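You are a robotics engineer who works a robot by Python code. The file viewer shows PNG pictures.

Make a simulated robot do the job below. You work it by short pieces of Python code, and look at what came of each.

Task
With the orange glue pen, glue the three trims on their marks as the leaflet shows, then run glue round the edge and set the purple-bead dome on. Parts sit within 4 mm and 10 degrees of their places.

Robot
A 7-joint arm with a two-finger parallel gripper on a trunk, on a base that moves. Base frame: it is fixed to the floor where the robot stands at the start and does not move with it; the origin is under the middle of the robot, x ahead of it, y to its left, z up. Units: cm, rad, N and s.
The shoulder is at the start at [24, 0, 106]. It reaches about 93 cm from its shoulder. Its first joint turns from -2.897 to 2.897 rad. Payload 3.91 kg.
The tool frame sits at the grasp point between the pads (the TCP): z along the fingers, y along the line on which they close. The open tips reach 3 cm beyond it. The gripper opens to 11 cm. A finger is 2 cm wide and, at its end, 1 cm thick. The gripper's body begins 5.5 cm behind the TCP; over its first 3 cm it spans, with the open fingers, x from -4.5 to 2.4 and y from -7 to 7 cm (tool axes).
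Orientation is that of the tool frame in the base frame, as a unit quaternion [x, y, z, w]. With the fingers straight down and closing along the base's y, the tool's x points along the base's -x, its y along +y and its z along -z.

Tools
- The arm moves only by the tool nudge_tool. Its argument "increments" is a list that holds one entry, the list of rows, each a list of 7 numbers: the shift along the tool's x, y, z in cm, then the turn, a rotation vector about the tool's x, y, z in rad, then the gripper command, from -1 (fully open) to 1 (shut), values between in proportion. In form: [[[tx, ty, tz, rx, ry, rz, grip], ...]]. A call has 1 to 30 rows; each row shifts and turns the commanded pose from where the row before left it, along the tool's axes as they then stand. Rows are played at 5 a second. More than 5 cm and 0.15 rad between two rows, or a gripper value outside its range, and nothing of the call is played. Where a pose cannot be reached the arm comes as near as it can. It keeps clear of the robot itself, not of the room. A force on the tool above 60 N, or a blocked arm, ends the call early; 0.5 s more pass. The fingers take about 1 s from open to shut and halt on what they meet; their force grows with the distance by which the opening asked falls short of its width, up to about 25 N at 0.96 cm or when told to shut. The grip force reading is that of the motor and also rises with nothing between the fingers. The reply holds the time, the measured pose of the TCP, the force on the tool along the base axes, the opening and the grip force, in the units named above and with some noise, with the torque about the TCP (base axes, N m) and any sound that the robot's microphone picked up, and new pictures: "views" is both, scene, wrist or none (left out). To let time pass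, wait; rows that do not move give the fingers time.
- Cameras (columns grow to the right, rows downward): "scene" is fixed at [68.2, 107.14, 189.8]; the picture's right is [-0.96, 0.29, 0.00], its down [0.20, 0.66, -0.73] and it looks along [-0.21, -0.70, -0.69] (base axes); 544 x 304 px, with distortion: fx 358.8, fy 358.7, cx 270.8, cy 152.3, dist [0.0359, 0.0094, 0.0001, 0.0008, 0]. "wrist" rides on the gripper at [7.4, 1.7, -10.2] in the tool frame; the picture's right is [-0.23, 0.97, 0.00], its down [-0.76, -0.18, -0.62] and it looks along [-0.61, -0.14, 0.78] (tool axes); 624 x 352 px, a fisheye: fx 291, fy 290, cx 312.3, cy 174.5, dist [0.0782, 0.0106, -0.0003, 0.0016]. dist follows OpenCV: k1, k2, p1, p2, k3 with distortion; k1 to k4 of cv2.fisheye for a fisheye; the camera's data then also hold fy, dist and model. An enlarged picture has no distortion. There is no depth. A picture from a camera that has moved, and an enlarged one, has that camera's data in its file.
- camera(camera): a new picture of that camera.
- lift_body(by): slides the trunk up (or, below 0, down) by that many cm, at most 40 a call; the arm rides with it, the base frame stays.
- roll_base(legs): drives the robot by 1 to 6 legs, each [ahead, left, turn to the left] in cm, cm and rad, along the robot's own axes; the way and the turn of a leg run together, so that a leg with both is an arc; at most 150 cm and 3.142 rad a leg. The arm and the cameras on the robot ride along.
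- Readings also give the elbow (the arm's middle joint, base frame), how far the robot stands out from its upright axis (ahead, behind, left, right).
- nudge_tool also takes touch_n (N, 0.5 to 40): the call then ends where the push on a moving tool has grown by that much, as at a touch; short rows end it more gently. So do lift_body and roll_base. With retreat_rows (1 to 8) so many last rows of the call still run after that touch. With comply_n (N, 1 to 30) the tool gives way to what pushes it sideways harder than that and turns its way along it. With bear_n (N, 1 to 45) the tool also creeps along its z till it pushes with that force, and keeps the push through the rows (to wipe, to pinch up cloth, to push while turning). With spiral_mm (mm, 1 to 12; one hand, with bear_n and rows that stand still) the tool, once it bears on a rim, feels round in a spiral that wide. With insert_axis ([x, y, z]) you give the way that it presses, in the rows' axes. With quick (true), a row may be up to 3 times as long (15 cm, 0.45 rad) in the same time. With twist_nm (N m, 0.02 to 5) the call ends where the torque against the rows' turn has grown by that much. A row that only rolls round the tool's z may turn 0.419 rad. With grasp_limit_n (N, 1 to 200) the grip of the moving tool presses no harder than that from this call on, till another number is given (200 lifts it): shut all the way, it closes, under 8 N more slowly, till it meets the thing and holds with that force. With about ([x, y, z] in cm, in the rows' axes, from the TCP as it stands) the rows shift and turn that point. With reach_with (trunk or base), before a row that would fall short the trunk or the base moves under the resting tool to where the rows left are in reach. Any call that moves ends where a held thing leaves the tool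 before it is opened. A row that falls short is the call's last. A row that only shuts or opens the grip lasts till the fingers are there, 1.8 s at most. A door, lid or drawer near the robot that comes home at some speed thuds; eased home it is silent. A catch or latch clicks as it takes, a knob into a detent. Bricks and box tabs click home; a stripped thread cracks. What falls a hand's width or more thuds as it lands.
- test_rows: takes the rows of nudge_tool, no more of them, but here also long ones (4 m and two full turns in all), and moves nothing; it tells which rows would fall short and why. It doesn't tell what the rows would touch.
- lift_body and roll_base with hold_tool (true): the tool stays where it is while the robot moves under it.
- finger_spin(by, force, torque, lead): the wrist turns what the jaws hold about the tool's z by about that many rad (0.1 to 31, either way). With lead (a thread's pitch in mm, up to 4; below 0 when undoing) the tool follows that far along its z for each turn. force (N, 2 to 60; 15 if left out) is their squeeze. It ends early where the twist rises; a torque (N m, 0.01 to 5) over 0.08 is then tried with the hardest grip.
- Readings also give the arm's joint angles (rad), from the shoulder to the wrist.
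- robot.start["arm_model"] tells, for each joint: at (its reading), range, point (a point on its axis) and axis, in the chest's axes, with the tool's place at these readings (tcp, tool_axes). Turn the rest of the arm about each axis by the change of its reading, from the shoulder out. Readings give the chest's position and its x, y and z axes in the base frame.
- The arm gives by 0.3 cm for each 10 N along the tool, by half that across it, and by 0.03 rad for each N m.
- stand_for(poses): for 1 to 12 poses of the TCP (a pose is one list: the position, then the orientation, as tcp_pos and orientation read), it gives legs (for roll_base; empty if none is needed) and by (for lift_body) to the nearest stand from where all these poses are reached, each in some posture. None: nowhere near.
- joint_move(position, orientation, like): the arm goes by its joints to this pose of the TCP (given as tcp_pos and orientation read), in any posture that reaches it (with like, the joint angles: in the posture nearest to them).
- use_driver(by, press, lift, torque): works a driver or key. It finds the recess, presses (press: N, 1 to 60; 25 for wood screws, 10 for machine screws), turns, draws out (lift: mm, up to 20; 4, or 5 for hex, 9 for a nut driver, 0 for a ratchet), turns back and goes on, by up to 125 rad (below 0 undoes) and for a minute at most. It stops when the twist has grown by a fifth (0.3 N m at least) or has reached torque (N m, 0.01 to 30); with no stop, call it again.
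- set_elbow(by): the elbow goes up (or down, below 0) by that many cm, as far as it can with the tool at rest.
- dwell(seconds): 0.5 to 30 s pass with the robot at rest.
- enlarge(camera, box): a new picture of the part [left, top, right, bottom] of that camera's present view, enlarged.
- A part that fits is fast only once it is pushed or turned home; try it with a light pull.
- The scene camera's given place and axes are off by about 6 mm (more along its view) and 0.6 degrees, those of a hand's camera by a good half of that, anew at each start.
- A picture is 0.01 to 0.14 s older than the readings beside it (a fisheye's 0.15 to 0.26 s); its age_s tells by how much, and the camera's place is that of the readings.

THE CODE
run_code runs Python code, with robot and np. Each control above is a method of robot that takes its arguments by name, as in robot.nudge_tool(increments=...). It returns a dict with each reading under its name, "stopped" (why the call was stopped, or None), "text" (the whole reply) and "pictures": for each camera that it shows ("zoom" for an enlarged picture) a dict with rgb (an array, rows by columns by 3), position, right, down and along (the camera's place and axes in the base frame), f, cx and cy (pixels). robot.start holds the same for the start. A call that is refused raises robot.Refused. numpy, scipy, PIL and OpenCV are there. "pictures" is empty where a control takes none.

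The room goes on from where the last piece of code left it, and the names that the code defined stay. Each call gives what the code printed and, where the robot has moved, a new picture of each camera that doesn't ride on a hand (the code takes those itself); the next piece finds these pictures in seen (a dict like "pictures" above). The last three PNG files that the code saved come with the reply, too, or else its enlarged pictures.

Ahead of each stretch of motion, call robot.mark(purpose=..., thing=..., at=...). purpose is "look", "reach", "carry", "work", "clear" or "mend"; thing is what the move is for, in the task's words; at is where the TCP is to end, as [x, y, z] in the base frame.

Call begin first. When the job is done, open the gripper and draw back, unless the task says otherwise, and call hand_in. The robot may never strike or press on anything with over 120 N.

Request:
begin()

```text
The code runs in /workdir/runs/start0.
time_s: 0.0
tcp_pos: [47.06, 10.07, 113.82]
orientation: [-0.001, 1.0, 0.0, 0.0]
force: [0.2, -0.2, -0.3]
moment: [-0.04, 0.02, -0.01]
finger_gap: 10.99
finger_force: 0.0
joint angles: [0.867, 1.923, -0.787, 2.234, -0.775, 1.885, -1.494]
elbow: [47.33, -23.66, 120.82]
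trunk travel left (down, up): [-57.5, 10.7]
robot x, y, heading: [-0.11, 0.21, 0.003]
stands out: [54.9, 34.0, 34.0, 34.0]
chest position: [14.1, 0.06, 105.9]
chest axes: [[1.0, 0.0, 0.0], [0.0, 1.0, 0.0], [0.0, 0.0, 1.0]]
at 0 s; pictures: scene
```

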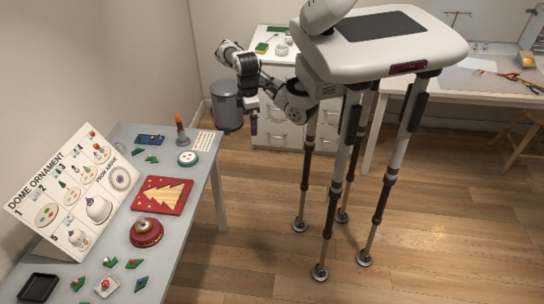

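```python
from PIL import Image
import cv2, json
print({k:v for k,v in robot.start.items() if k not in('pictures','text')})
print(robot.start['text'])
def save(p,name,scale=1):
    im=Image.fromarray(p['rgb'])
    if scale!=1: im=im.resize((int(im.width*scale),int(im.height*scale)),Image.LANCZOS)
    im.save(name)
def info(p): return {k:(v if k!='rgb' else v.shape) for k,v in p.items()}
z=robot.enlarge(camera='scene',box=[0,115,150,270])
print(z['text']); p=z['pictures']['zoom']; print(info(p)); save(p,'a.png')
z=robot.enlarge(camera='scene',box=[110,105,230,215]); save(z['pictures']['zoom'],'b.png')
z=robot.enlarge(camera='scene',box=[10,205,190,304]); save(z['pictures']['zoom'],'c.png')
```

```text
{'stopped': None, 'time_s': 0.0, 'tcp_pos': [47.06, 10.07, 113.82], 'orientation': [-0.001, 1.0, 0.0, 0.0], 'force': [0.2, -0.2, -0.3], 'moment': [-0.04, 0.02, -0.01], 'finger_gap': 10.99, 'finger_force': 0.0, 'joint angles': [0.867, 1.923, -0.787, 2.234, -0.775, 1.885, -1.494], 'elbow': [47.33, -23.66, 120.82], 'trunk travel left (down, up)': [-57.5, 10.7], 'robot x, y, heading': [-0.11, 0.21, 0.003], 'stands out': [54.9, 34.0, 34.0, 34.0], 'chest position': [14.1, 0.06, 105.9], 'chest axes': [[1.0, 0.0, 0.0], [0.0, 1.0, 0.0], [0.0, 0.0, 1.0]], 'arm_model': {'at': [0.8676, 1.92335, -0.78627, 2.23402, -0.7744, 1.88583, -1.4947], 'range': [[-2.86234, 2.86234], [-1.15192, 2.16421], [-2.56563, 2.56563], [0.03491, 2.56563], [-2.86234, 2.86234], [-2.00713, 2.00713], [-3.00197, 3.00197]], 'point': [[10.0, 0.0, 10.0], [10.0, 0.0, 0.0], [16.55, -7.73, 3.73], [33.2, -23.5, 14.77], [34.88, -13.17, 20.74], [33.1, 10.04, 28.32], [33.11, 10.04, 21.32]], 'axis': [[0.0, 0.0, -1.0], [-0.7627, -0.6467, 0.0], [0.6069, -0.7158, 0.3453], [-0.6969, -0.2704, 0.6642], [-0.0726, 0.948, 0.3098], [-0.9971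, -0.076, -0.001], [0.001, 0.0001, -1.0]], 'slides': [False, False, False, False, False, False, False], 'tcp': [33.12, 10.04, 7.82], 'tool_axes': [[-1.0, 0.0, -0.001], [0.0, 1.0, 0.0001], [0.001, 0.0001, -1.0]]}}
time_s: 0.0
tcp_pos: [47.06, 10.07, 113.82]
orientation: [-0.001, 1.0, 0.0, 0.0]
force: [0.2, -0.2, -0.3]
moment: [-0.04, 0.02, -0.01]
finger_gap: 10.99
finger_force: 0.0
joint angles: [0.867, 1.923, -0.787, 2.234, -0.775, 1.885, -1.494]
elbow: [47.33, -23.66, 120.82]
trunk travel left (down, up): [-57.5, 10.7]
robot x, y, heading: [-0.11, 0.21, 0.003]
stands out: [54.9, 34.0, 34.0, 34.0]
chest position: [14.1, 0.06, 105.9]
chest axes: [[1.0, 0.0, 0.0], [0.0, 1.0, 0.0], [0.0, 0.0, 1.0]]
1.99 times; it has an f, cx and cy of its own
{'position': array([ 68.2 , 107.14, 189.8 ]), 'right': array([-0.9582,  0.2862,  0.    ]), 'down': array([ 0.197 ,  0.6594, -0.7255]), 'along': array([-0.2077, -0.6952, -0.6882]), 'f': 715.5, 'cx': 537.7, 'cy': 74.1, 'age_s': 0.052, 'rgb': (307, 544, 3)}
at 0 s; pictures: a.png, b.png, c.png
```

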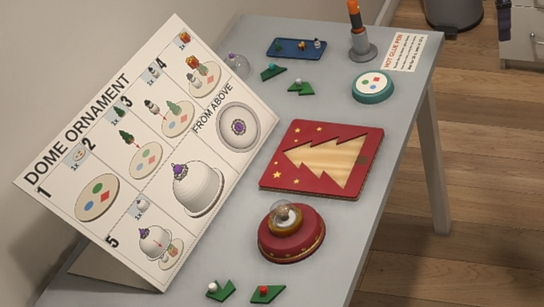

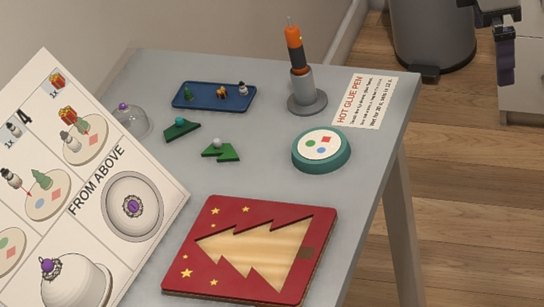

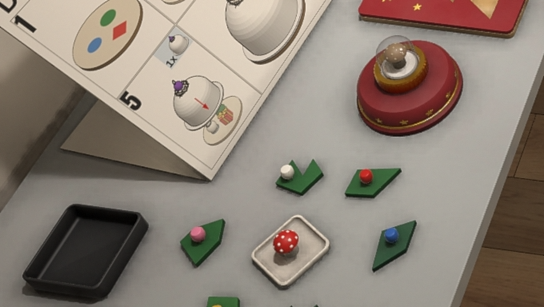

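```python
def Z(box,name,cam='scene',scale=2):
    z=robot.enlarge(camera=cam,box=box); p=z['pictures']['zoom']; save(p,name,scale); return p
z1=Z([35,118,140,180],'a.png')
z2=Z([0,165,105,225],'b.png')
z3=Z([160,110,230,170],'c.png')
```

```text
at 0 s; pictures: a.png, b.png, c.png
```

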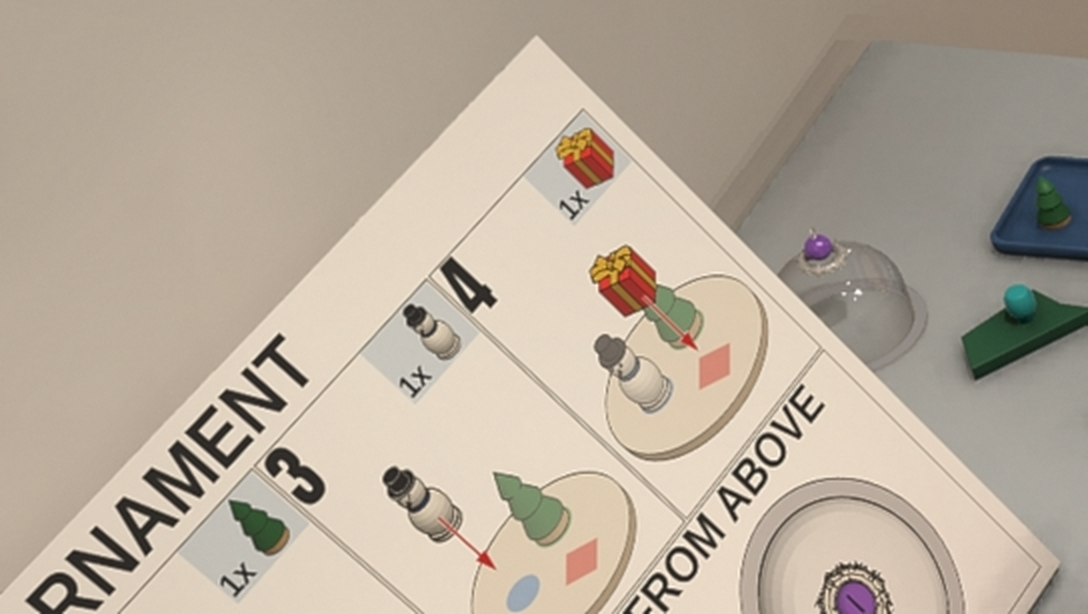

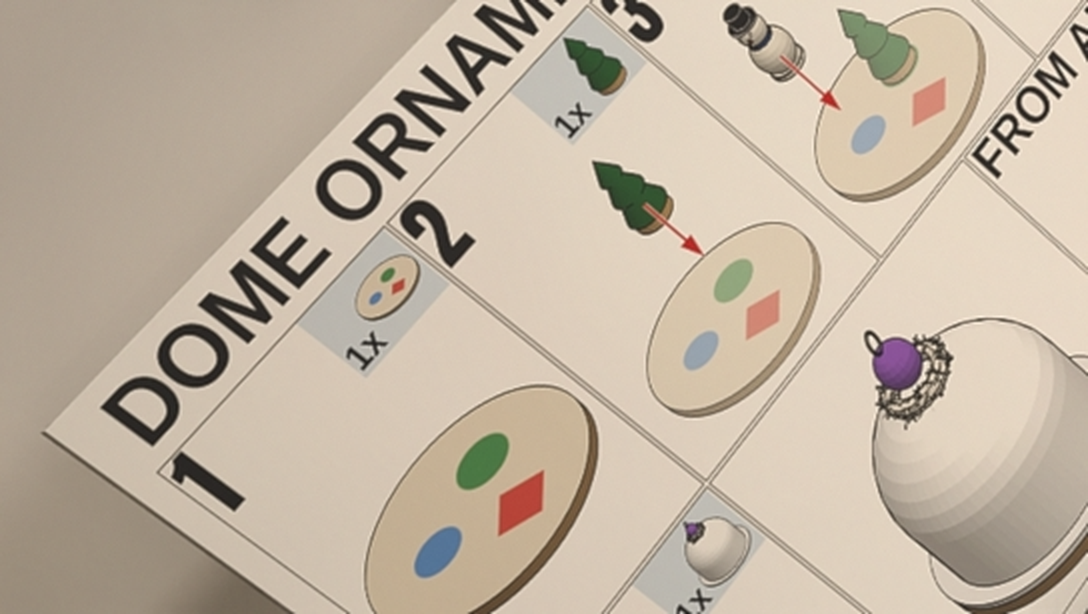

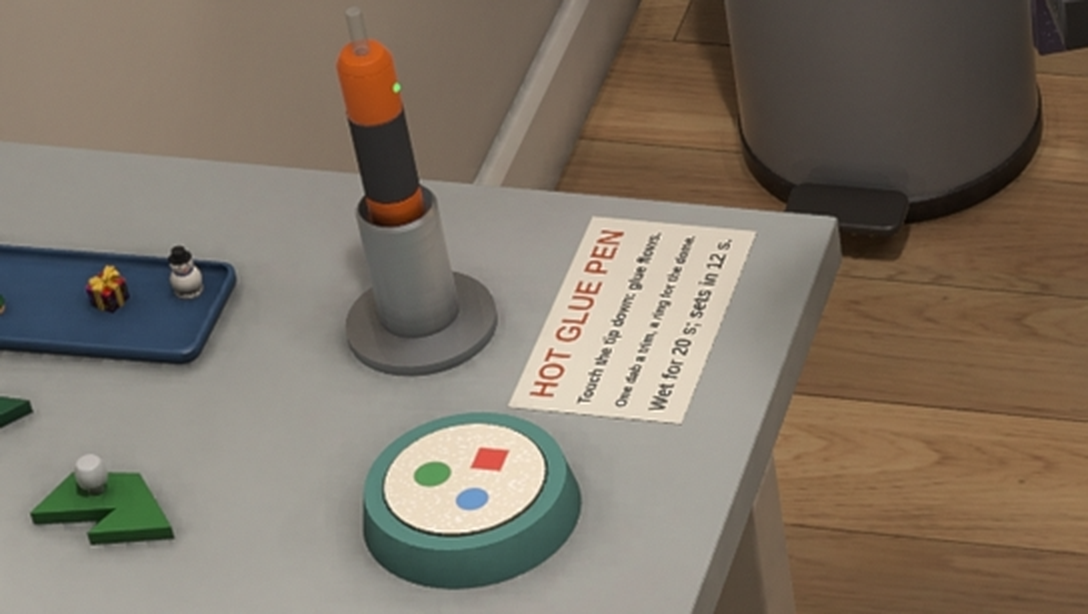

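```python
z4=Z([108,125,178,165],'a.png')
z5=Z([185,125,230,155],'b.png')
z6=Z([30,195,130,265],'c.png')
```

```text
at 0 s; pictures: a.png, b.png, c.png
```

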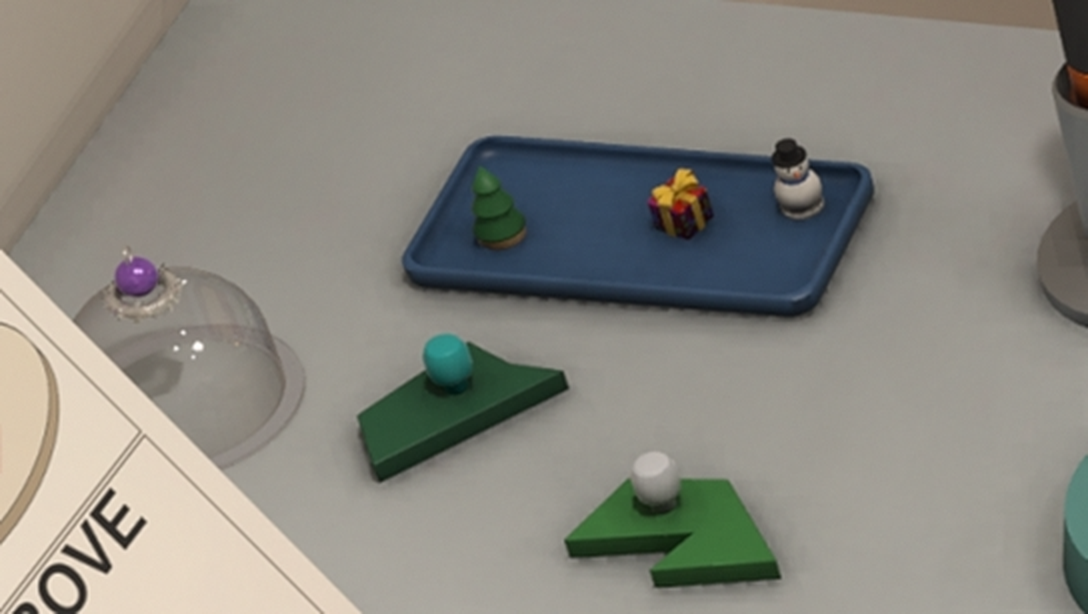

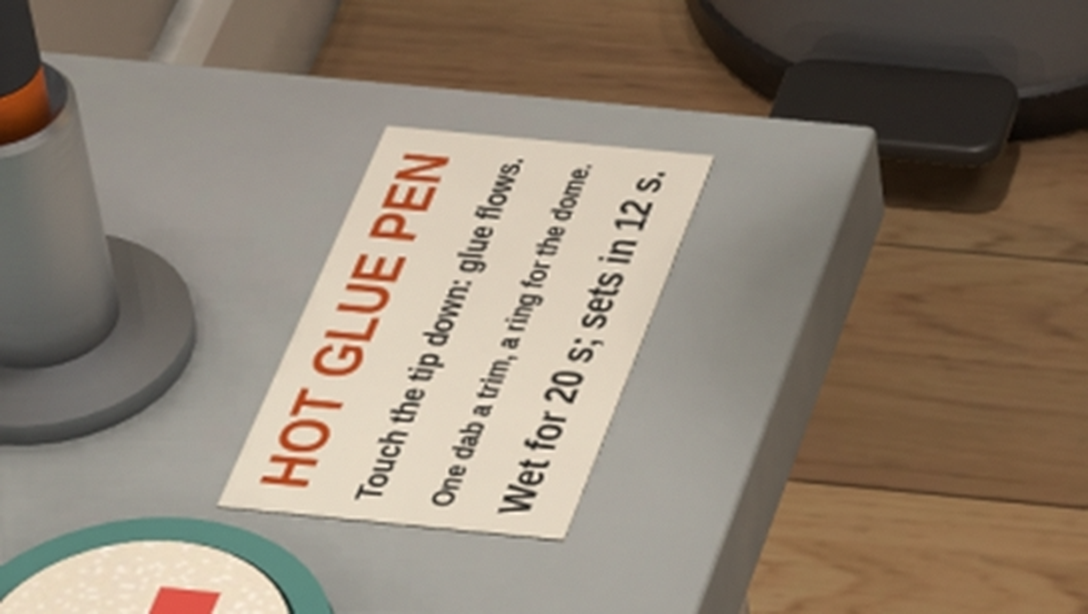

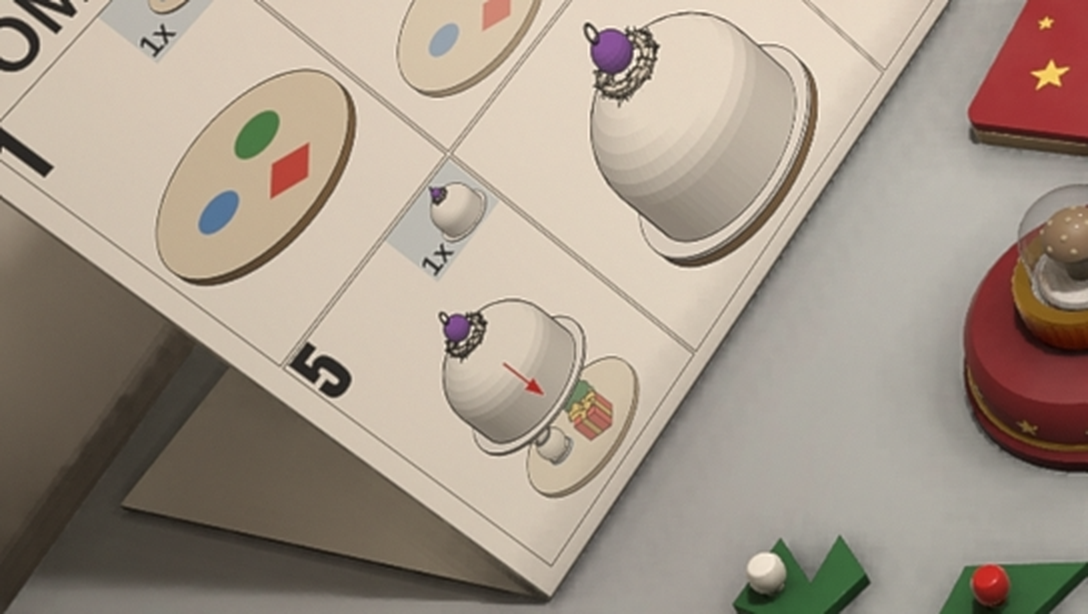

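```python
w0=robot.camera(camera='wrist'); pw0=w0['pictures']['wrist']; print(info(pw0)); save(pw0,'a.png',2)
s0=robot.camera(camera='scene')['pictures']['scene']; print(info(s0)); save(s0,'b.png',2.5)
z7=Z([70,150,150,220],'c.png')
```

```text
{'position': array([ 39.76,  11.88, 124.04]), 'right': array([2.263e-01, 9.741e-01, 3.000e-04]), 'down': array([ 0.7604, -0.1768,  0.6249]), 'along': array([ 0.6088, -0.1412, -0.7807]), 'f': 291.0, 'cx': 312.3, 'cy': 174.5, 'fy': 290.0, 'dist': array([ 0.0782,  0.0106, -0.0003,  0.0016]), 'model': 'fisheye', 'age_s': 0.213, 'rgb': (352, 624, 3)}
{'position': array([ 68.2 , 107.14, 189.8 ]), 'right': array([-0.9582,  0.2862,  0.    ]), 'down': array([ 0.197 ,  0.6594, -0.7255]), 'along': array([-0.2077, -0.6952, -0.6882]), 'f': 358.8, 'cx': 270.8, 'cy': 152.3, 'fy': 358.7, 'dist': array([0.0359, 0.0094, 0.0001, 0.0008, 0.    ]), 'model': 'radial', 'age_s': 0.052, 'rgb': (304, 544, 3)}
at 0 s; pictures: a.png, b.png, c.png
```

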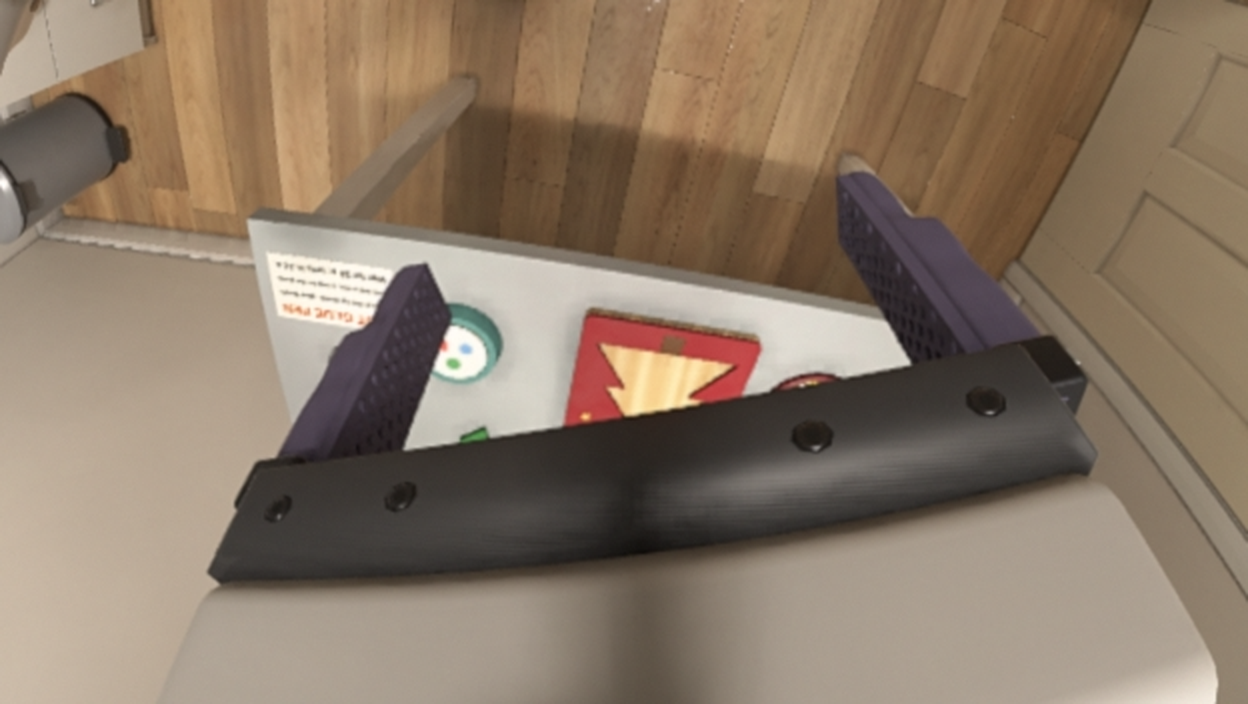

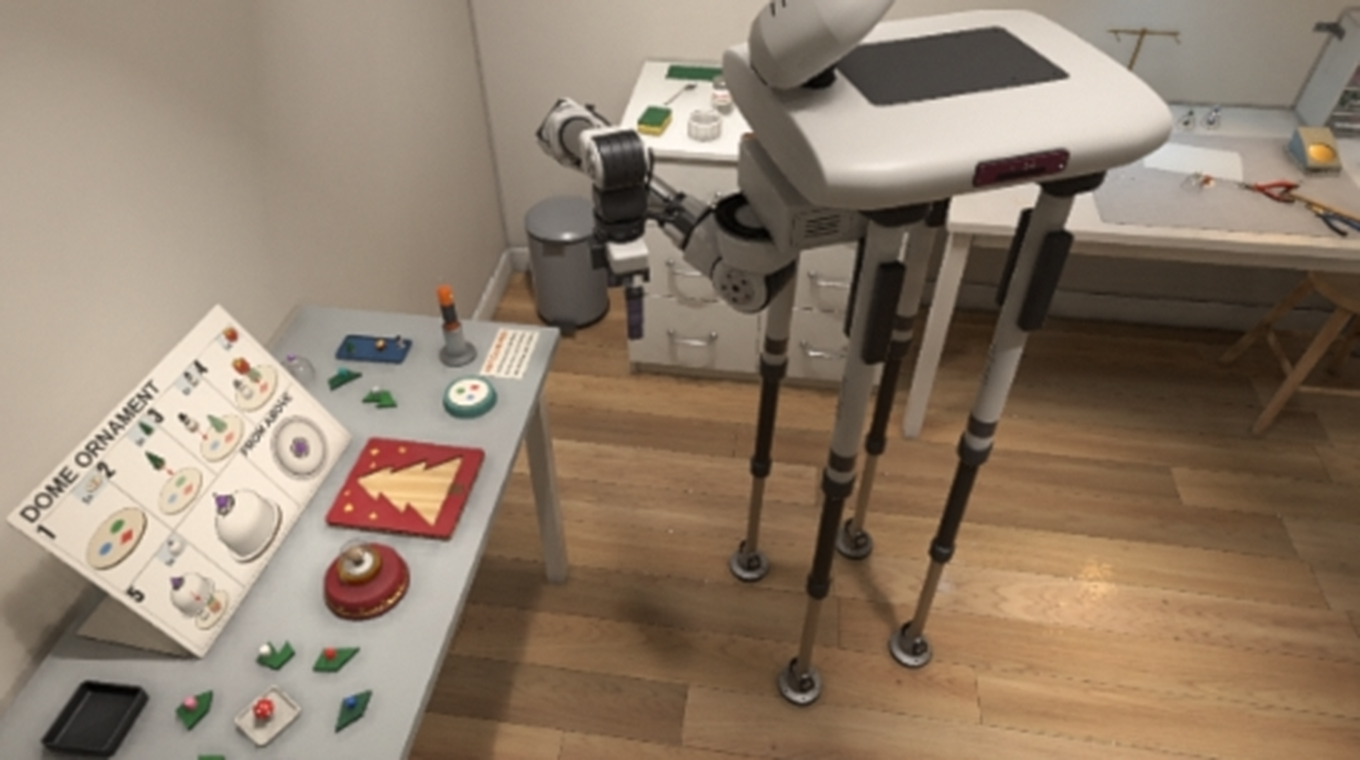

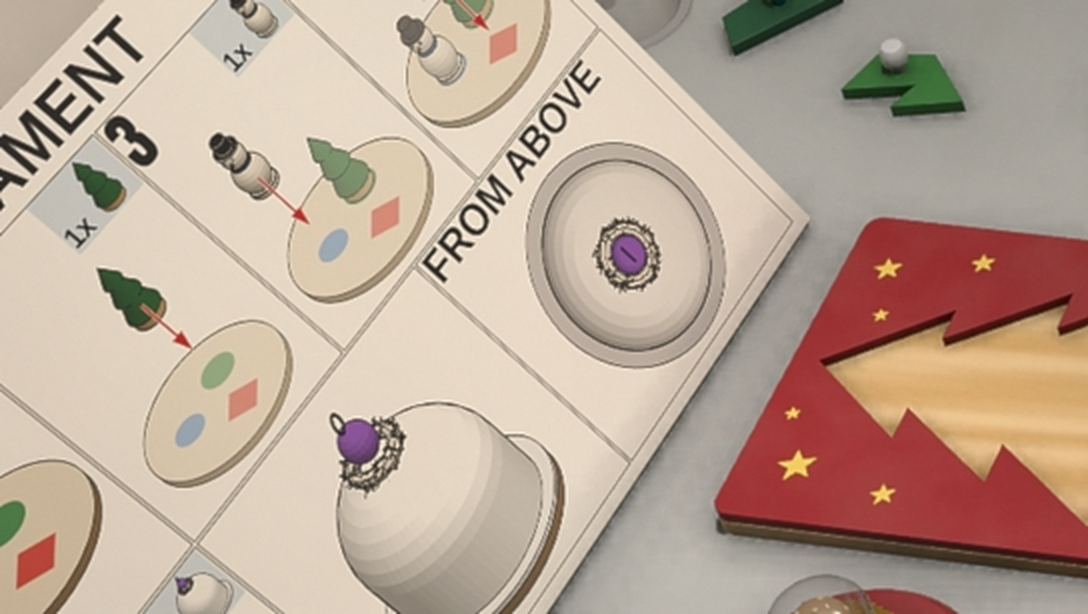

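```python
from scipy.spatial.transform import Rotation as Rot
def ray(p,u,v):
    u=float(u);v=float(v)
    fx=p['f']; fy=p.get('fy',fx)
    K=np.array([[fx,0,p['cx']],[0,fy,p['cy']],[0,0,1.]])
    m=p.get('model')
    if m=='fisheye':
        x,y=(u-p['cx'])/fx,(v-p['cy'])/fy
        td=np.hypot(x,y); k=p['dist']; t=td
        for i in range(30):
            f=t*(1+k[0]*t**2+k[1]*t**4+k[2]*t**6+k[3]*t**8)-td
            df=1+3*k[0]*t**2+5*k[1]*t**4+7*k[2]*t**6+9*k[3]*t**8
            t-=f/df
        s=np.sin(t)/max(td,1e-9); d=np.array([x*s,y*s,np.cos(t)])
    elif m=='radial':
        xy=cv2.undistortPoints(np.array([[[u,v]]]),K,np.array(p['dist']))[0,0]; d=np.array([xy[0],xy[1],1.])
    else:
        d=np.array([(u-p['cx'])/fx,(v-p['cy'])/fy,1.])
    w=d[0]*np.array(p['right'])+d[1]*np.array(p['down'])+d[2]*np.array(p['along'])
    return np.array(p['position'],float),w/np.linalg.norm(w)
def proj(p,X):
    X=np.atleast_2d(X)-np.array(p['position'])
    c=np.stack([X@p['right'],X@p['down'],X@p['along']],1)
    fx=p['f']; fy=p.get('fy',fx); m=p.get('model')
    x=c[:,0]/c[:,2]; y=c[:,1]/c[:,2]
    if m=='fisheye':
        r=np.hypot(c[:,0],c[:,1]); t=np.arctan2(r,c[:,2]); k=p['dist']
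        td=t*(1+k[0]*t**2+k[1]*t**4+k[2]*t**6+k[3]*t**8); x=c[:,0]/r*td; y=c[:,1]/r*td
    elif m=='radial':
        k=p['dist']; r2=x*x+y*y; f=1+k[0]*r2+k[1]*r2**2+k[4]*r2**3
        x,y=x*f+2*k[2]*x*y+k[3]*(r2+2*x*x), y*f+k[2]*(r2+2*y*y)+2*k[3]*x*y
    return np.stack([fx*x+p['cx'],fy*y+p['cy']],1)
def onz(p,u,v,z):
    o,d=ray(p,u,v); return o+d*(z-o[2])/d[2]
def tri(rs):
    A=np.zeros((3,3));b=np.zeros(3)
    for o,d in rs:
        M=np.eye(3)-np.outer(d,d);A+=M;b+=M@o
    X=np.linalg.solve(A,b)
    return X,[round(float(np.linalg.norm(np.cross(X-o,d))),2) for o,d in rs]
def h(u,s=2): return (u+0.5)/s-0.5
def R2(p,u,v,s=2): return ray(p,h(u,s),h(v,s))
def O2(p,u,v,z,s=2): return onz(p,h(u,s),h(v,s),z)
np.set_printoptions(precision=2,suppress=True,linewidth=160)
print('corner',tri([R2(z5,874,128),R2(pw0,249,219)]))
print('green',tri([R2(z3,432,473),R2(pw0,454,363)]))
print('blue',tri([R2(z3,472,498),R2(pw0,466,349)]))
print('card',tri([R2(z5,713,156),R2(pw0,268,253)]))
print('card',tri([R2(z5,386,127),R2(pw0,280,316)]))
zw=Z([190,130,280,210],'a.png','wrist')
z8=Z([170,145,205,172],'b.png')
z9=Z([160,110,205,152],'c.png')
print(info(z8),info(z9),info(zw))
```

```text
corner (array([ 52.  , -28.41,  76.79]), [0.37, 0.37])
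green (array([ 72.39, -13.65,  79.04]), [0.22, 0.22])
blue (array([ 70.94, -11.66,  79.01]), [0.25, 0.25])
card (array([ 55.89, -28.22,  77.07]), [0.4, 0.4])
card (array([ 63.1 , -31.35,  77.16]), [0.36, 0.36])
{'position': array([ 68.2 , 107.14, 189.8 ]), 'right': array([-0.96,  0.29,  0.  ]), 'down': array([ 0.2 ,  0.66, -0.73]), 'along': array([-0.21, -0.7 , -0.69]), 'f': 4087.1, 'cx': 1219.3, 'cy': 83.0, 'age_s': 0.052, 'rgb': (307, 544, 3)} {'position': array([ 68.2 , 107.14, 189.8 ]), 'right': array([-0.96,  0.29,  0.  ]), 'down': array([ 0.2 ,  0.66, -0.73]), 'along': array([-0.21, -0.7 , -0.69]), 'f': 2626.9, 'cx': 916.8, 'cy': 309.4, 'age_s': 0.052, 'rgb': (307, 544, 3)} {'position': array([ 39.76,  11.88, 124.04]), 'right': array([0.23, 0.97, 0.  ]), 'down': array([ 0.76, -0.18,  0.62]), 'along': array([ 0.61, -0.14, -0.78]), 'f': 1882.3, 'cx': 833.3, 'cy': 343.0, 'age_s': 0.213, 'rgb': (624, 624, 3)}
at 0 s; pictures: a.png, b.png, c.png
```

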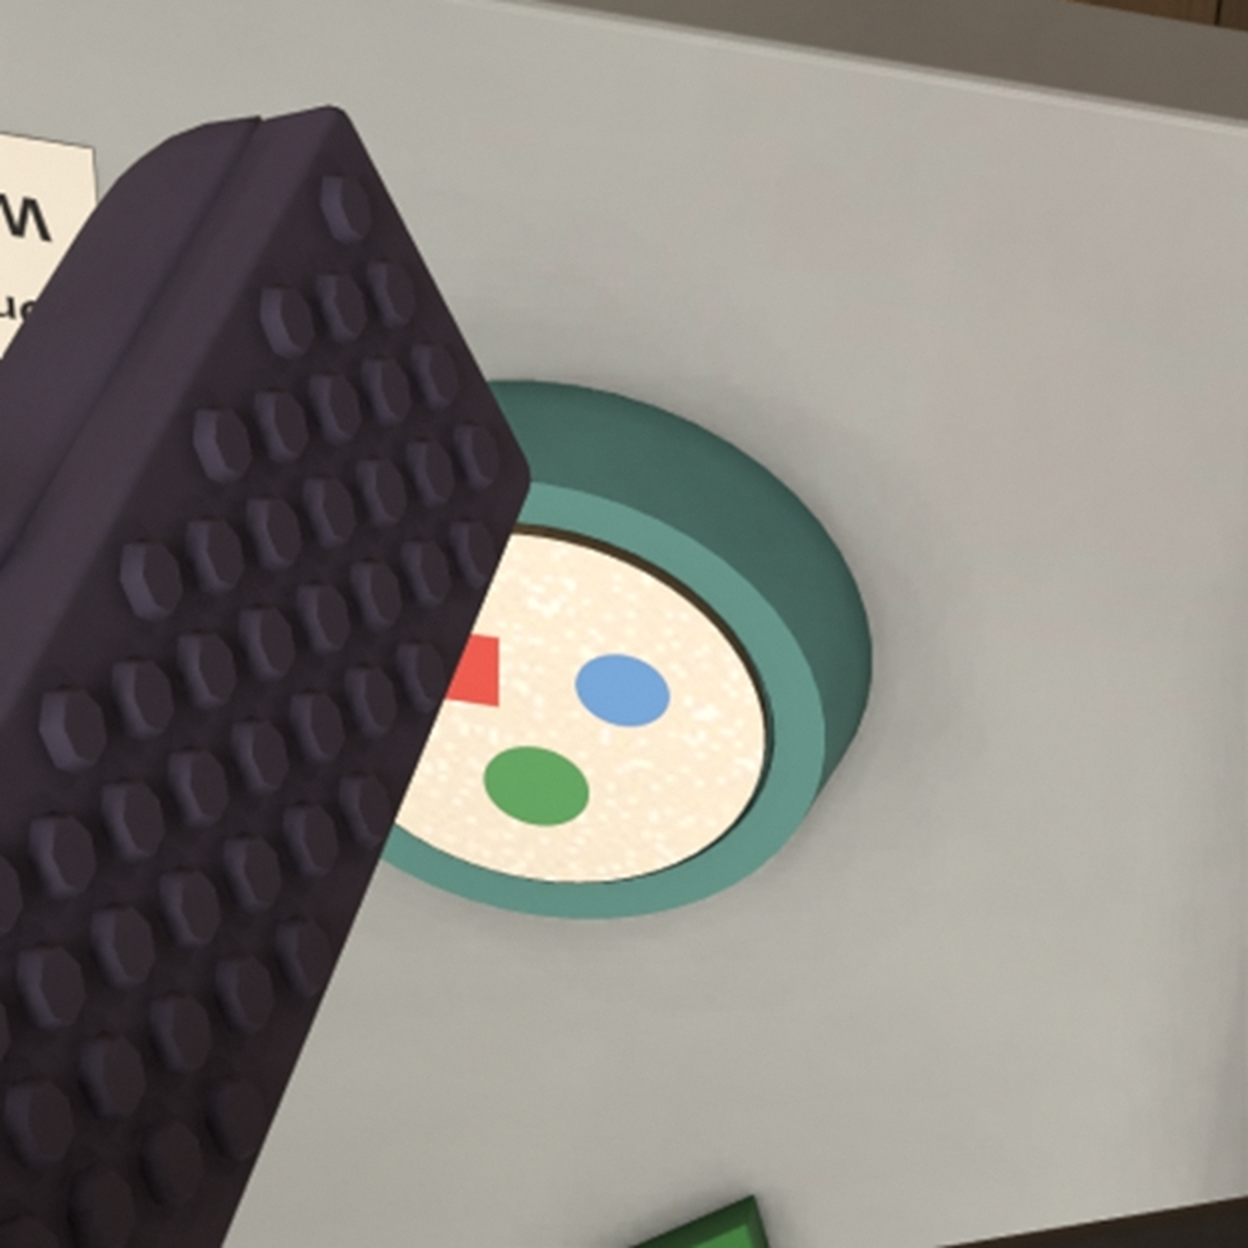

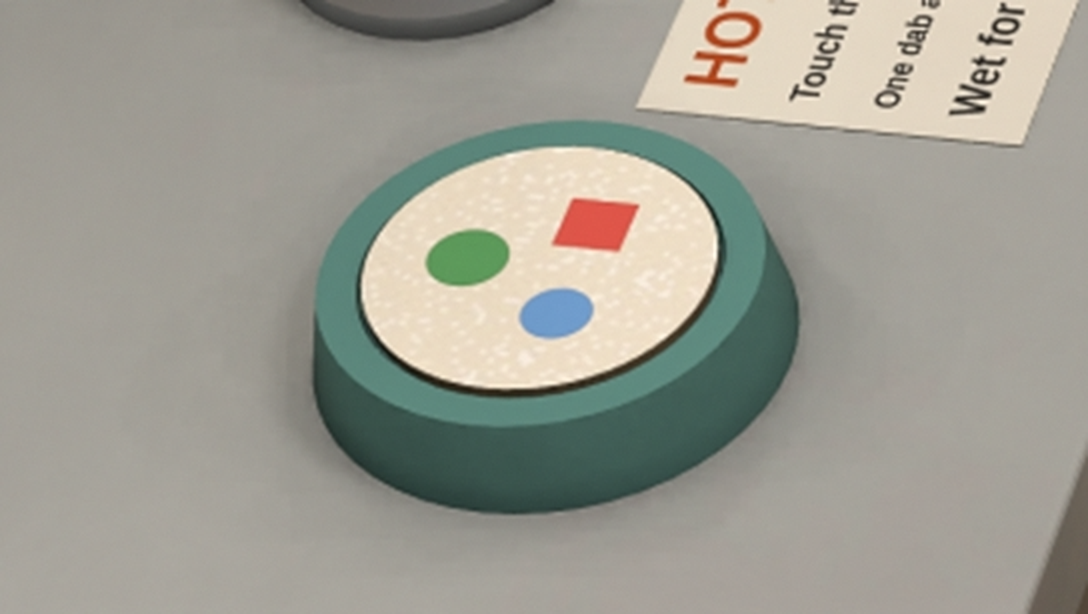

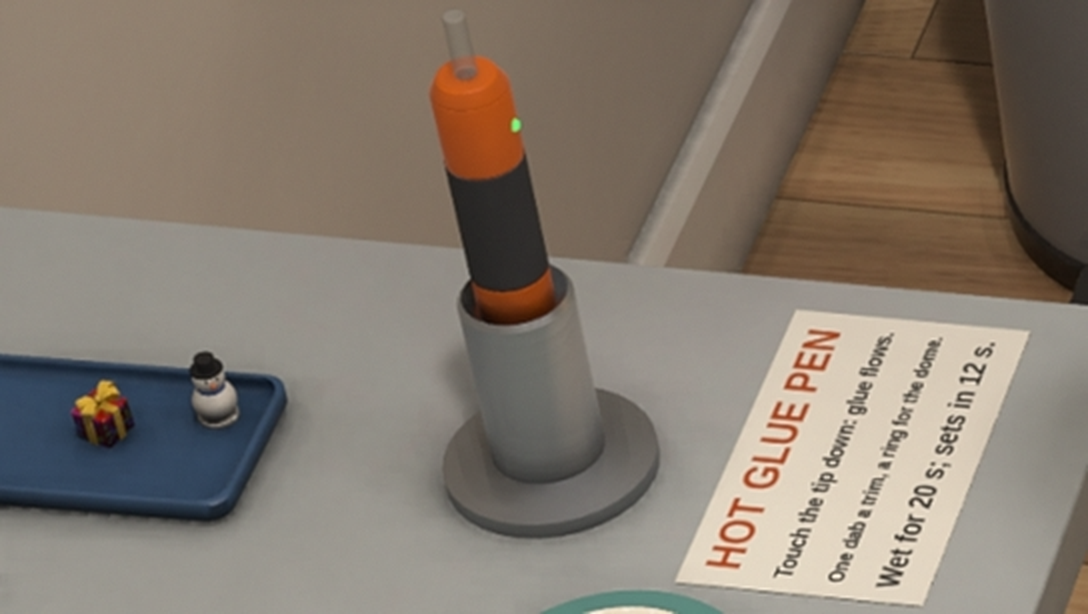

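```python
T=77.0
print('g',tri([R2(z8,468,257),R2(zw,536,786)]))
print('b',tri([R2(z8,557,313),R2(zw,622,690)]))
for n,uv in dict(g=(468,257),b=(557,313),r=(596,225),r1=(572,198),r2=(639,205),r3=(619,251),r4=(552,244),dl=(361,285),dr=(719,250),dt=(575,147),db=(510,389),g1=(426,262),g2=(510,252)).items(): print(n,O2(z8,*uv,79.0))
print('stand',O2(z9,444,470,T+.5),O2(z9,659,448,T+.5),O2(z9,551,457,T+.5))
c=O2(z9,551,457,T+.5)
def height(p,u,v,xy):
    o,d=R2(p,u,v); t=((np.array(xy[:2])-o[:2])@d[:2])/(d[:2]@d[:2]); X=o+t*d; return X
for n,uv in dict(cuptop=(517,293),cupL=(459,301),cupR=(574,285),blackbot=(510,270),blacktop=(486,155),bl=(447,168),br=(525,153),top=(467,70),stick=(454,15),led=(516,125)).items(): print(n,height(z9,*uv,c))
for n,uv in dict(tree=(503,236),gift=(683,222),snow=(801,207),t1=(478,140),t2=(872,170),t3=(812,305),t4=(405,270)).items(): print(n,O2(z4,*uv,T+.3))
tc=O2(z4,503,236,T+.3); print('tree top',height(z4,482,167,tc), 'w',O2(z4,472,232,T+.8),O2(z4,527,225,T+.8))
sc=O2(z4,801,207,T+.3); print('snow top',height(z4,786,146,sc), O2(z4,774,194,T+1.1),O2(z4,823,186,T+1.1))
print('gift',O2(z4,650,202,T+1.4),O2(z4,678,214,T+1.4),O2(z4,710,197,T+1.4))
dc=O2(z4,185,400,T); print('dome',dc,O2(z4,304,375,T),height(z4,136,276,dc))
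print('leaflet',O2(z7,809,222,T),O2(z6,548,597,T),O2(z6,122,507,T))
a=O2(z7,809,222,T); b=O2(z6,548,597,T)
e=(a-b)/np.linalg.norm(a-b)
# top corner: lies in plane normal to e through a
o,d=R2(z1,537,36); t=((a-o)@e)/(d@e); print('leaflet top',o+t*d)
o,d=R2(z2,42,432); t=((b-o)@e)/(d@e); print('leaflet top2',o+t*d)
for uv in [(300,305),(559,327),(400,755),(0,715)]: print('table',O2(s0,*uv,T,2.5))
for uv in [(448,356),(656,478)]: print('puzzle knob',O2(z4,*uv,T+2))
```

```text
g (array([ 72.41, -13.56,  79.16]), [0.32, 0.32])
b (array([ 70.95, -11.54,  79.11]), [0.31, 0.31])
g [ 72.26 -13.32  79.  ]
b [ 70.8  -11.26  79.  ]
r [ 69.76 -13.51  79.  ]
r1 [ 70.11 -14.41  79.  ]
r2 [ 68.88 -13.83  79.  ]
r3 [ 69.43 -12.64  79.  ]
r4 [ 70.65 -13.22  79.  ]
dl [ 74.35 -13.12  79.  ]
dr [ 67.55 -12.11  79.  ]
dt [ 69.87 -15.86  79.  ]
db [71.92 -9.43 79.  ]
g1 [ 73.06 -13.41  79.  ]
g2 [ 71.46 -13.22  79.  ]
stand [ 74.97 -25.7   77.5 ] [ 68.23 -24.79  77.5 ] [ 71.61 -25.35  77.5 ]
cuptop [ 71.53 -25.35  84.33]
cupL [ 73.29 -25.28  84.48]
cupR [ 69.78 -25.37  84.22]
blackbot [ 71.58 -25.35  85.28]
blacktop [ 71.53 -25.35  89.81]
bl [ 72.74 -25.31  89.61]
br [ 70.38 -25.37  89.61]
top [ 71.52 -25.35  93.06]
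stick [ 71.54 -25.35  95.12]
led [ 70.46 -25.37  90.71]
tree [ 90.64 -31.91  77.3 ]
gift [ 85.3  -30.99  77.3 ]
snow [ 81.77 -30.67  77.3 ]
t1 [ 91.23 -36.81  77.3 ]
t2 [ 79.53 -31.82  77.3 ]
t3 [ 81.78 -25.97  77.3 ]
t4 [ 93.56 -31.15  77.3 ]
tree top [ 90.59 -31.92  80.08] w [ 91.44 -31.75  77.8 ] [ 89.82 -31.6   77.8 ]
snow top [ 81.71 -30.67  79.76] [ 82.43 -30.54  78.1 ] [ 80.95 -30.49  78.1 ]
gift [ 86.05 -30.88  78.4 ] [ 85.26 -30.06  78.4 ] [ 84.28 -30.59  78.4 ]
dome [100.05 -27.38  77.  ] [ 96.64 -27.5   77.  ] [100.04 -27.38  81.97]
leaflet [91.33 -9.07 77.  ] [112.09  27.38  77.  ] [128.78  18.25  77.  ]
leaflet top [104.24 -16.43 103.48]
leaflet top2 [125.16  19.93 103.39]
table [100.02 -49.63  77.  ]
table [ 51.94 -28.25  77.  ]
table [87.35 48.76 77.  ]
table [135.69  27.99  77.  ]
puzzle knob [ 92.05 -24.75  79.  ]
puzzle knob [ 86.43 -17.67  79.  ]
at 0 s; pictures: none, as the robot has not moved
```

```python
LA=np.array([112.09,27.38,77.]);LB=np.array([91.33,-9.07,77.]);LC=np.array([104.24,-16.43,103.48]);LD=np.array([125.16,19.93,103.39])
def rect(u0,u1,v0,v1,name,W=1100):
    # u left->right, v top->bottom
    def P(u,v): return (LD*(1-u)+LC*u)*(1-v)+(LA*(1-u)+LB*u)*v
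    cs=np.array([P(u0,v0),P(u1,v0),P(u1,v1),P(u0,v1)])
    px=proj(s0,cs); box=[max(0,int(px[:,0].min()-1)),int(px[:,1].min()-1),int(px[:,0].max()+2),int(px[:,1].max()+2)]
    p=robot.enlarge(camera='scene',box=box)['pictures']['zoom']
    q=proj(p,cs).astype(np.float32); H=int(W*(v1-v0)*30.4/((u1-u0)*42))
    M=cv2.getPerspectiveTransform(q,np.float32([[0,0],[W,0],[W,H],[0,H]]))
    im=cv2.warpPerspective(p['rgb'],M,(W,H),flags=cv2.INTER_CUBIC); Image.fromarray(im).save(name)
rect(0,1,0,1,'a.png')
rect(0.5,0.76,0.12,0.56,'b.png',800)
rect(0.73,0.99,0.12,0.56,'c.png',800)
```

```text
at 0 s; pictures: a.png, b.png, c.png
```

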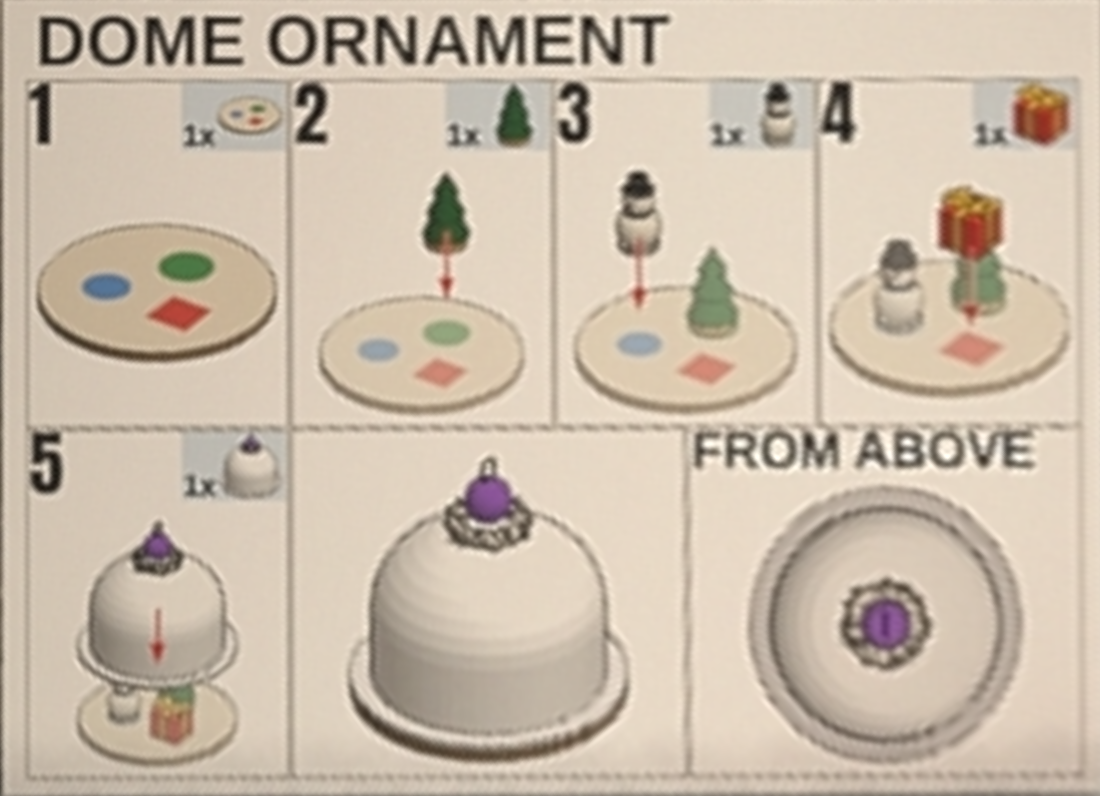

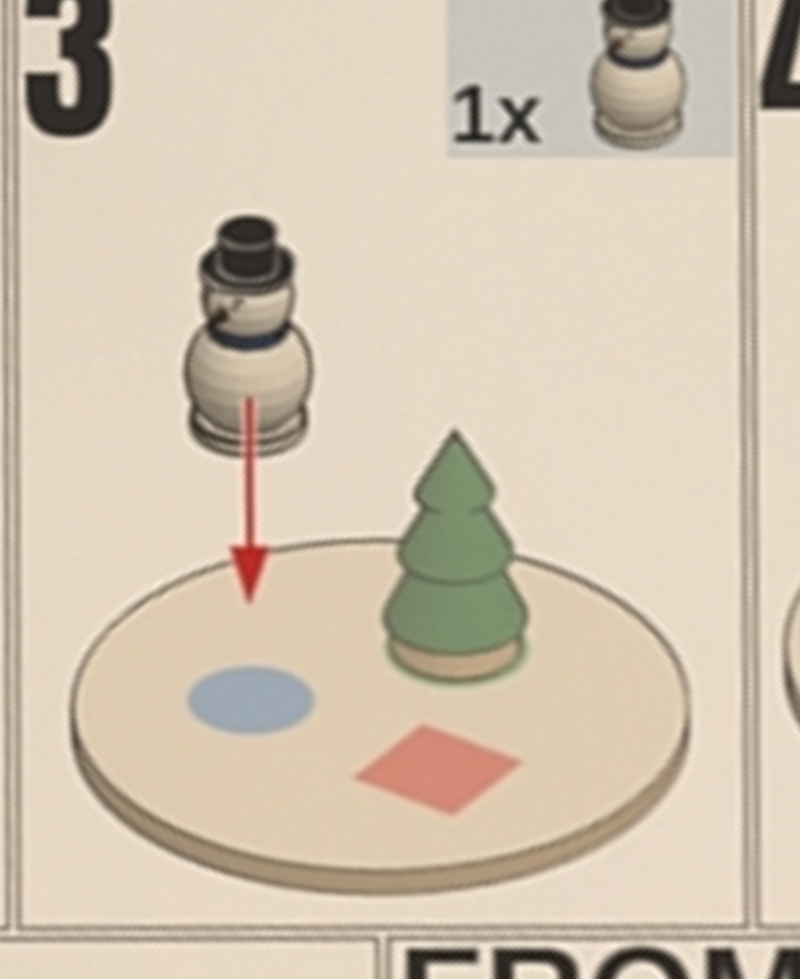

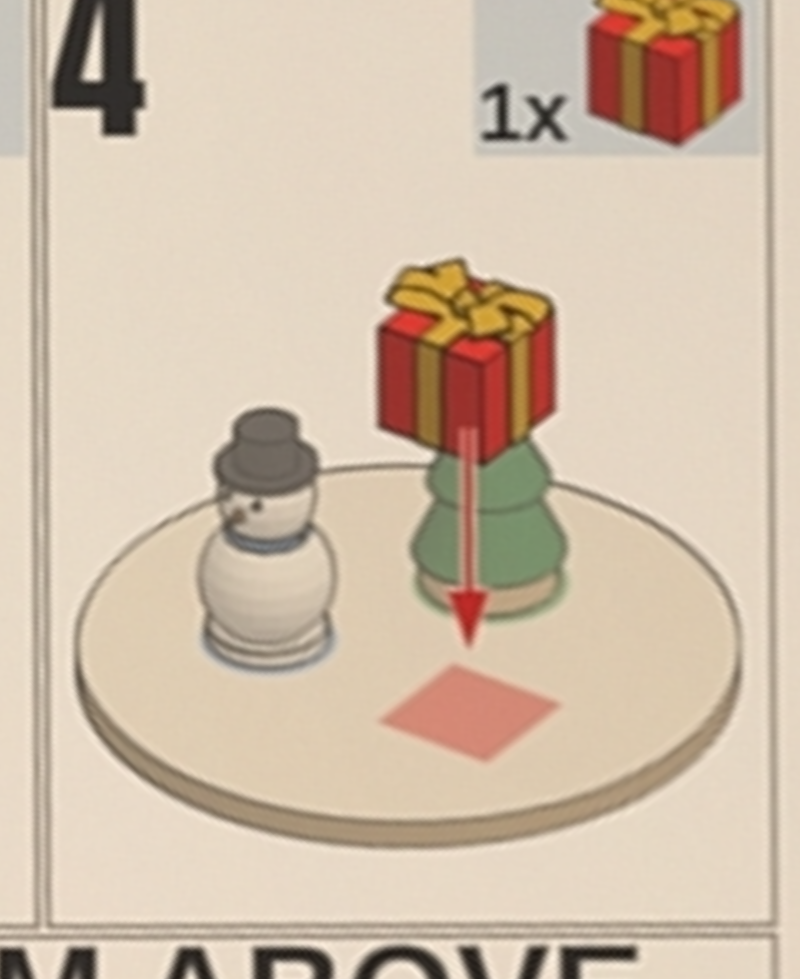

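```python
am=robot.start['arm_model']
def fk(q):
    R=np.eye(3);t=np.zeros(3); pts=[]
    for i in range(7):
        a=np.array(am['axis'][i]);a=a/np.linalg.norm(a);p=np.array(am['point'][i])
        pts.append(R@p+t)
        Ri=Rot.from_rotvec(a*(q[i]-am['at'][i])).as_matrix()
        t=R@(p-Ri@p)+t; R=R@Ri
    return R@np.array(am['tcp'])+t, R@np.array(am['tool_axes']).T, pts
for q4 in [0.04,0.3,0.6,1,1.5,2,2.234,2.56]:
    q=list(am['at']);q[3]=q4; print(q4,np.linalg.norm(fk(q)[2][5]-np.array([10,0,0])))
def Rdown(yaw): return Rot.from_euler('z',yaw)*Rot.from_quat([0,1,0,0])
Y0=np.radians(-25)
def pose(p,yaw): return list(map(float,p))+list(map(float,Rdown(yaw).as_quat()))
ps=[pose([71.6,-25.4,90],Y0),pose([71.6,-25.4,102],Y0),pose([70.9,-12.7,82],Y0),pose([70.9,-12.7,82],Y0+1.57),pose([90.6,-32,81],Y0),pose([100,-27.4,81],Y0),pose([100,-27.4,92],Y0)]
r=robot.stand_for(poses=ps); print(r['text'])
from scipy.optimize import least_squares
lo=np.array(am['range'])[:,0];hi=np.array(am['range'])[:,1]
def ik(p,yaw,base,hd,cz=105.9,q0=None):
    Rb=Rot.from_euler('z',hd); chest=np.array([base[0],base[1],0])+Rb.apply([14.1,0,cz])
    pc=Rb.inv().apply(np.array(p)-chest); Rc=(Rb.inv()*Rdown(yaw))
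    q0=np.array(am['at']) if q0 is None else q0
    def f(q):
        x,R,_=fk(q); return np.r_[x-pc,30*(Rot.from_matrix(R)*Rc.inv()).as_rotvec(),0.05*(q-q0)]
    s=least_squares(f,q0,bounds=(lo,hi)); return s.x,np.linalg.norm(s.fun[:6])
for p,y in [([71.6,-25.4,90],0),([71.6,-25.4,102],0),([70.9,-12.7,82],0),([70.9,-12.7,82],1.57),([70.9,-12.7,82],-1.57),([70.9,-12.7,100],0),([90.6,-32,81],0),([100,-27.4,81],0)]:
    print(p,y,*ik(p,Y0+y,(18,5),Y0))
```

```text
0.04 72.13134340467602
0.3 72.24960596938017
0.6 70.87186507911295
1 66.56953023953837
1.5 57.48985619703118
2 44.83574136412213
2.234 37.90093289375955
2.56 27.397765487811885
legs: [[22.5, -7.5, 0.0]]
by: 10.0
[71.6, -25.4, 90] 0 [ 1.25  1.6  -1.45  2.23 -1.48  1.65 -2.15] 0.0001467571801971071
[71.6, -25.4, 102] 0 [ 1.17  1.63 -1.13  2.13 -1.27  1.91 -2.12] 0.0001113556522032939
[70.9, -12.7, 82] 0 [ 1.01  1.57 -1.68  2.42 -1.66  1.5  -1.73] 0.00018288610038143103
[70.9, -12.7, 82] 1.57 [ 0.76  2.16 -2.02  2.5  -1.63  0.87 -3.  ] 4.171132384334444
[70.9, -12.7, 82] -1.57 [ 1.01  1.49 -1.65  2.42 -1.68  1.57 -0.17] 0.00026824572509462536
[70.9, -12.7, 100] 0 [ 0.97  1.69 -1.15  2.32 -1.19  1.79 -1.73] 7.695463580179132e-05
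[90.6, -32, 81] 0 [ 0.8   1.53 -1.64  1.5  -1.6   1.5  -2.44] 0.0001814371460459825
[100, -27.4, 81] 0 [ 0.49  1.52 -1.62  1.15 -1.59  1.5  -2.48] 0.00030435523160606405
at 0 s; pictures: scene
```

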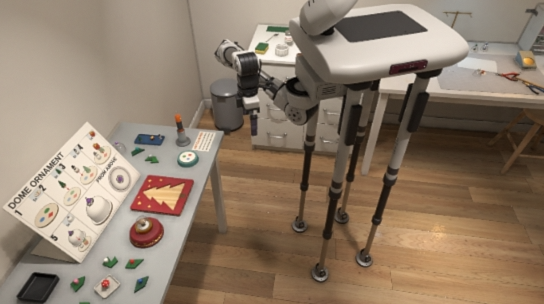

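```python
th=-0.43
d=np.array([16.4,5.7]); leg=Rot.from_euler('z',-th/2).apply([d[0],d[1],0])[:2]*(th/2)/np.sin(th/2)
end=np.r_[d,0]+Rot.from_euler('z',th).apply([47.06,10.07,113.8])
robot.mark(purpose='reach',thing='orange glue pen',at=[round(float(v),1) for v in end])
r=robot.roll_base(legs=[[float(leg[0]),float(leg[1]),th]]); print(r['text'])
wA=robot.camera(camera='wrist')['pictures']['wrist']; save(wA,'a.png',2); rA=r; print(info(wA))
```

```text
time_s: 1.9
tcp_pos: [63.33, -4.81, 113.78]
orientation: [0.214, 0.977, 0.0, 0.0]
force: [-0.3, 0.1, -0.5]
moment: [-0.02, -0.03, -0.02]
finger_gap: 10.99
finger_force: 0.1
joint angles: [0.867, 1.923, -0.787, 2.234, -0.775, 1.885, -1.494]
elbow: [49.41, -35.07, 120.88]
trunk travel left (down, up): [-57.5, 10.7]
robot x, y, heading: [16.42, 5.86, -0.434]
stands out: [54.9, 34.0, 34.0, 34.0]
chest position: [29.04, 0.07, 106.13]
chest axes: [[0.908, -0.4189, -0.0003], [0.4189, 0.908, 0.0], [0.0003, -0.0002, 1.0]]
{'position': array([ 57.34,   0.01, 124.06]), 'right': array([ 0.61,  0.79, -0.  ]), 'down': array([ 0.62, -0.48,  0.62]), 'along': array([ 0.49, -0.38, -0.78]), 'f': 291.0, 'cx': 312.3, 'cy': 174.5, 'fy': 290.0, 'dist': array([ 0.08,  0.01, -0.  ,  0.  ]), 'model': 'fisheye', 'age_s': 0.227, 'rgb': (352, 624, 3)}
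at 2 s; pictures: scene, a.png
```

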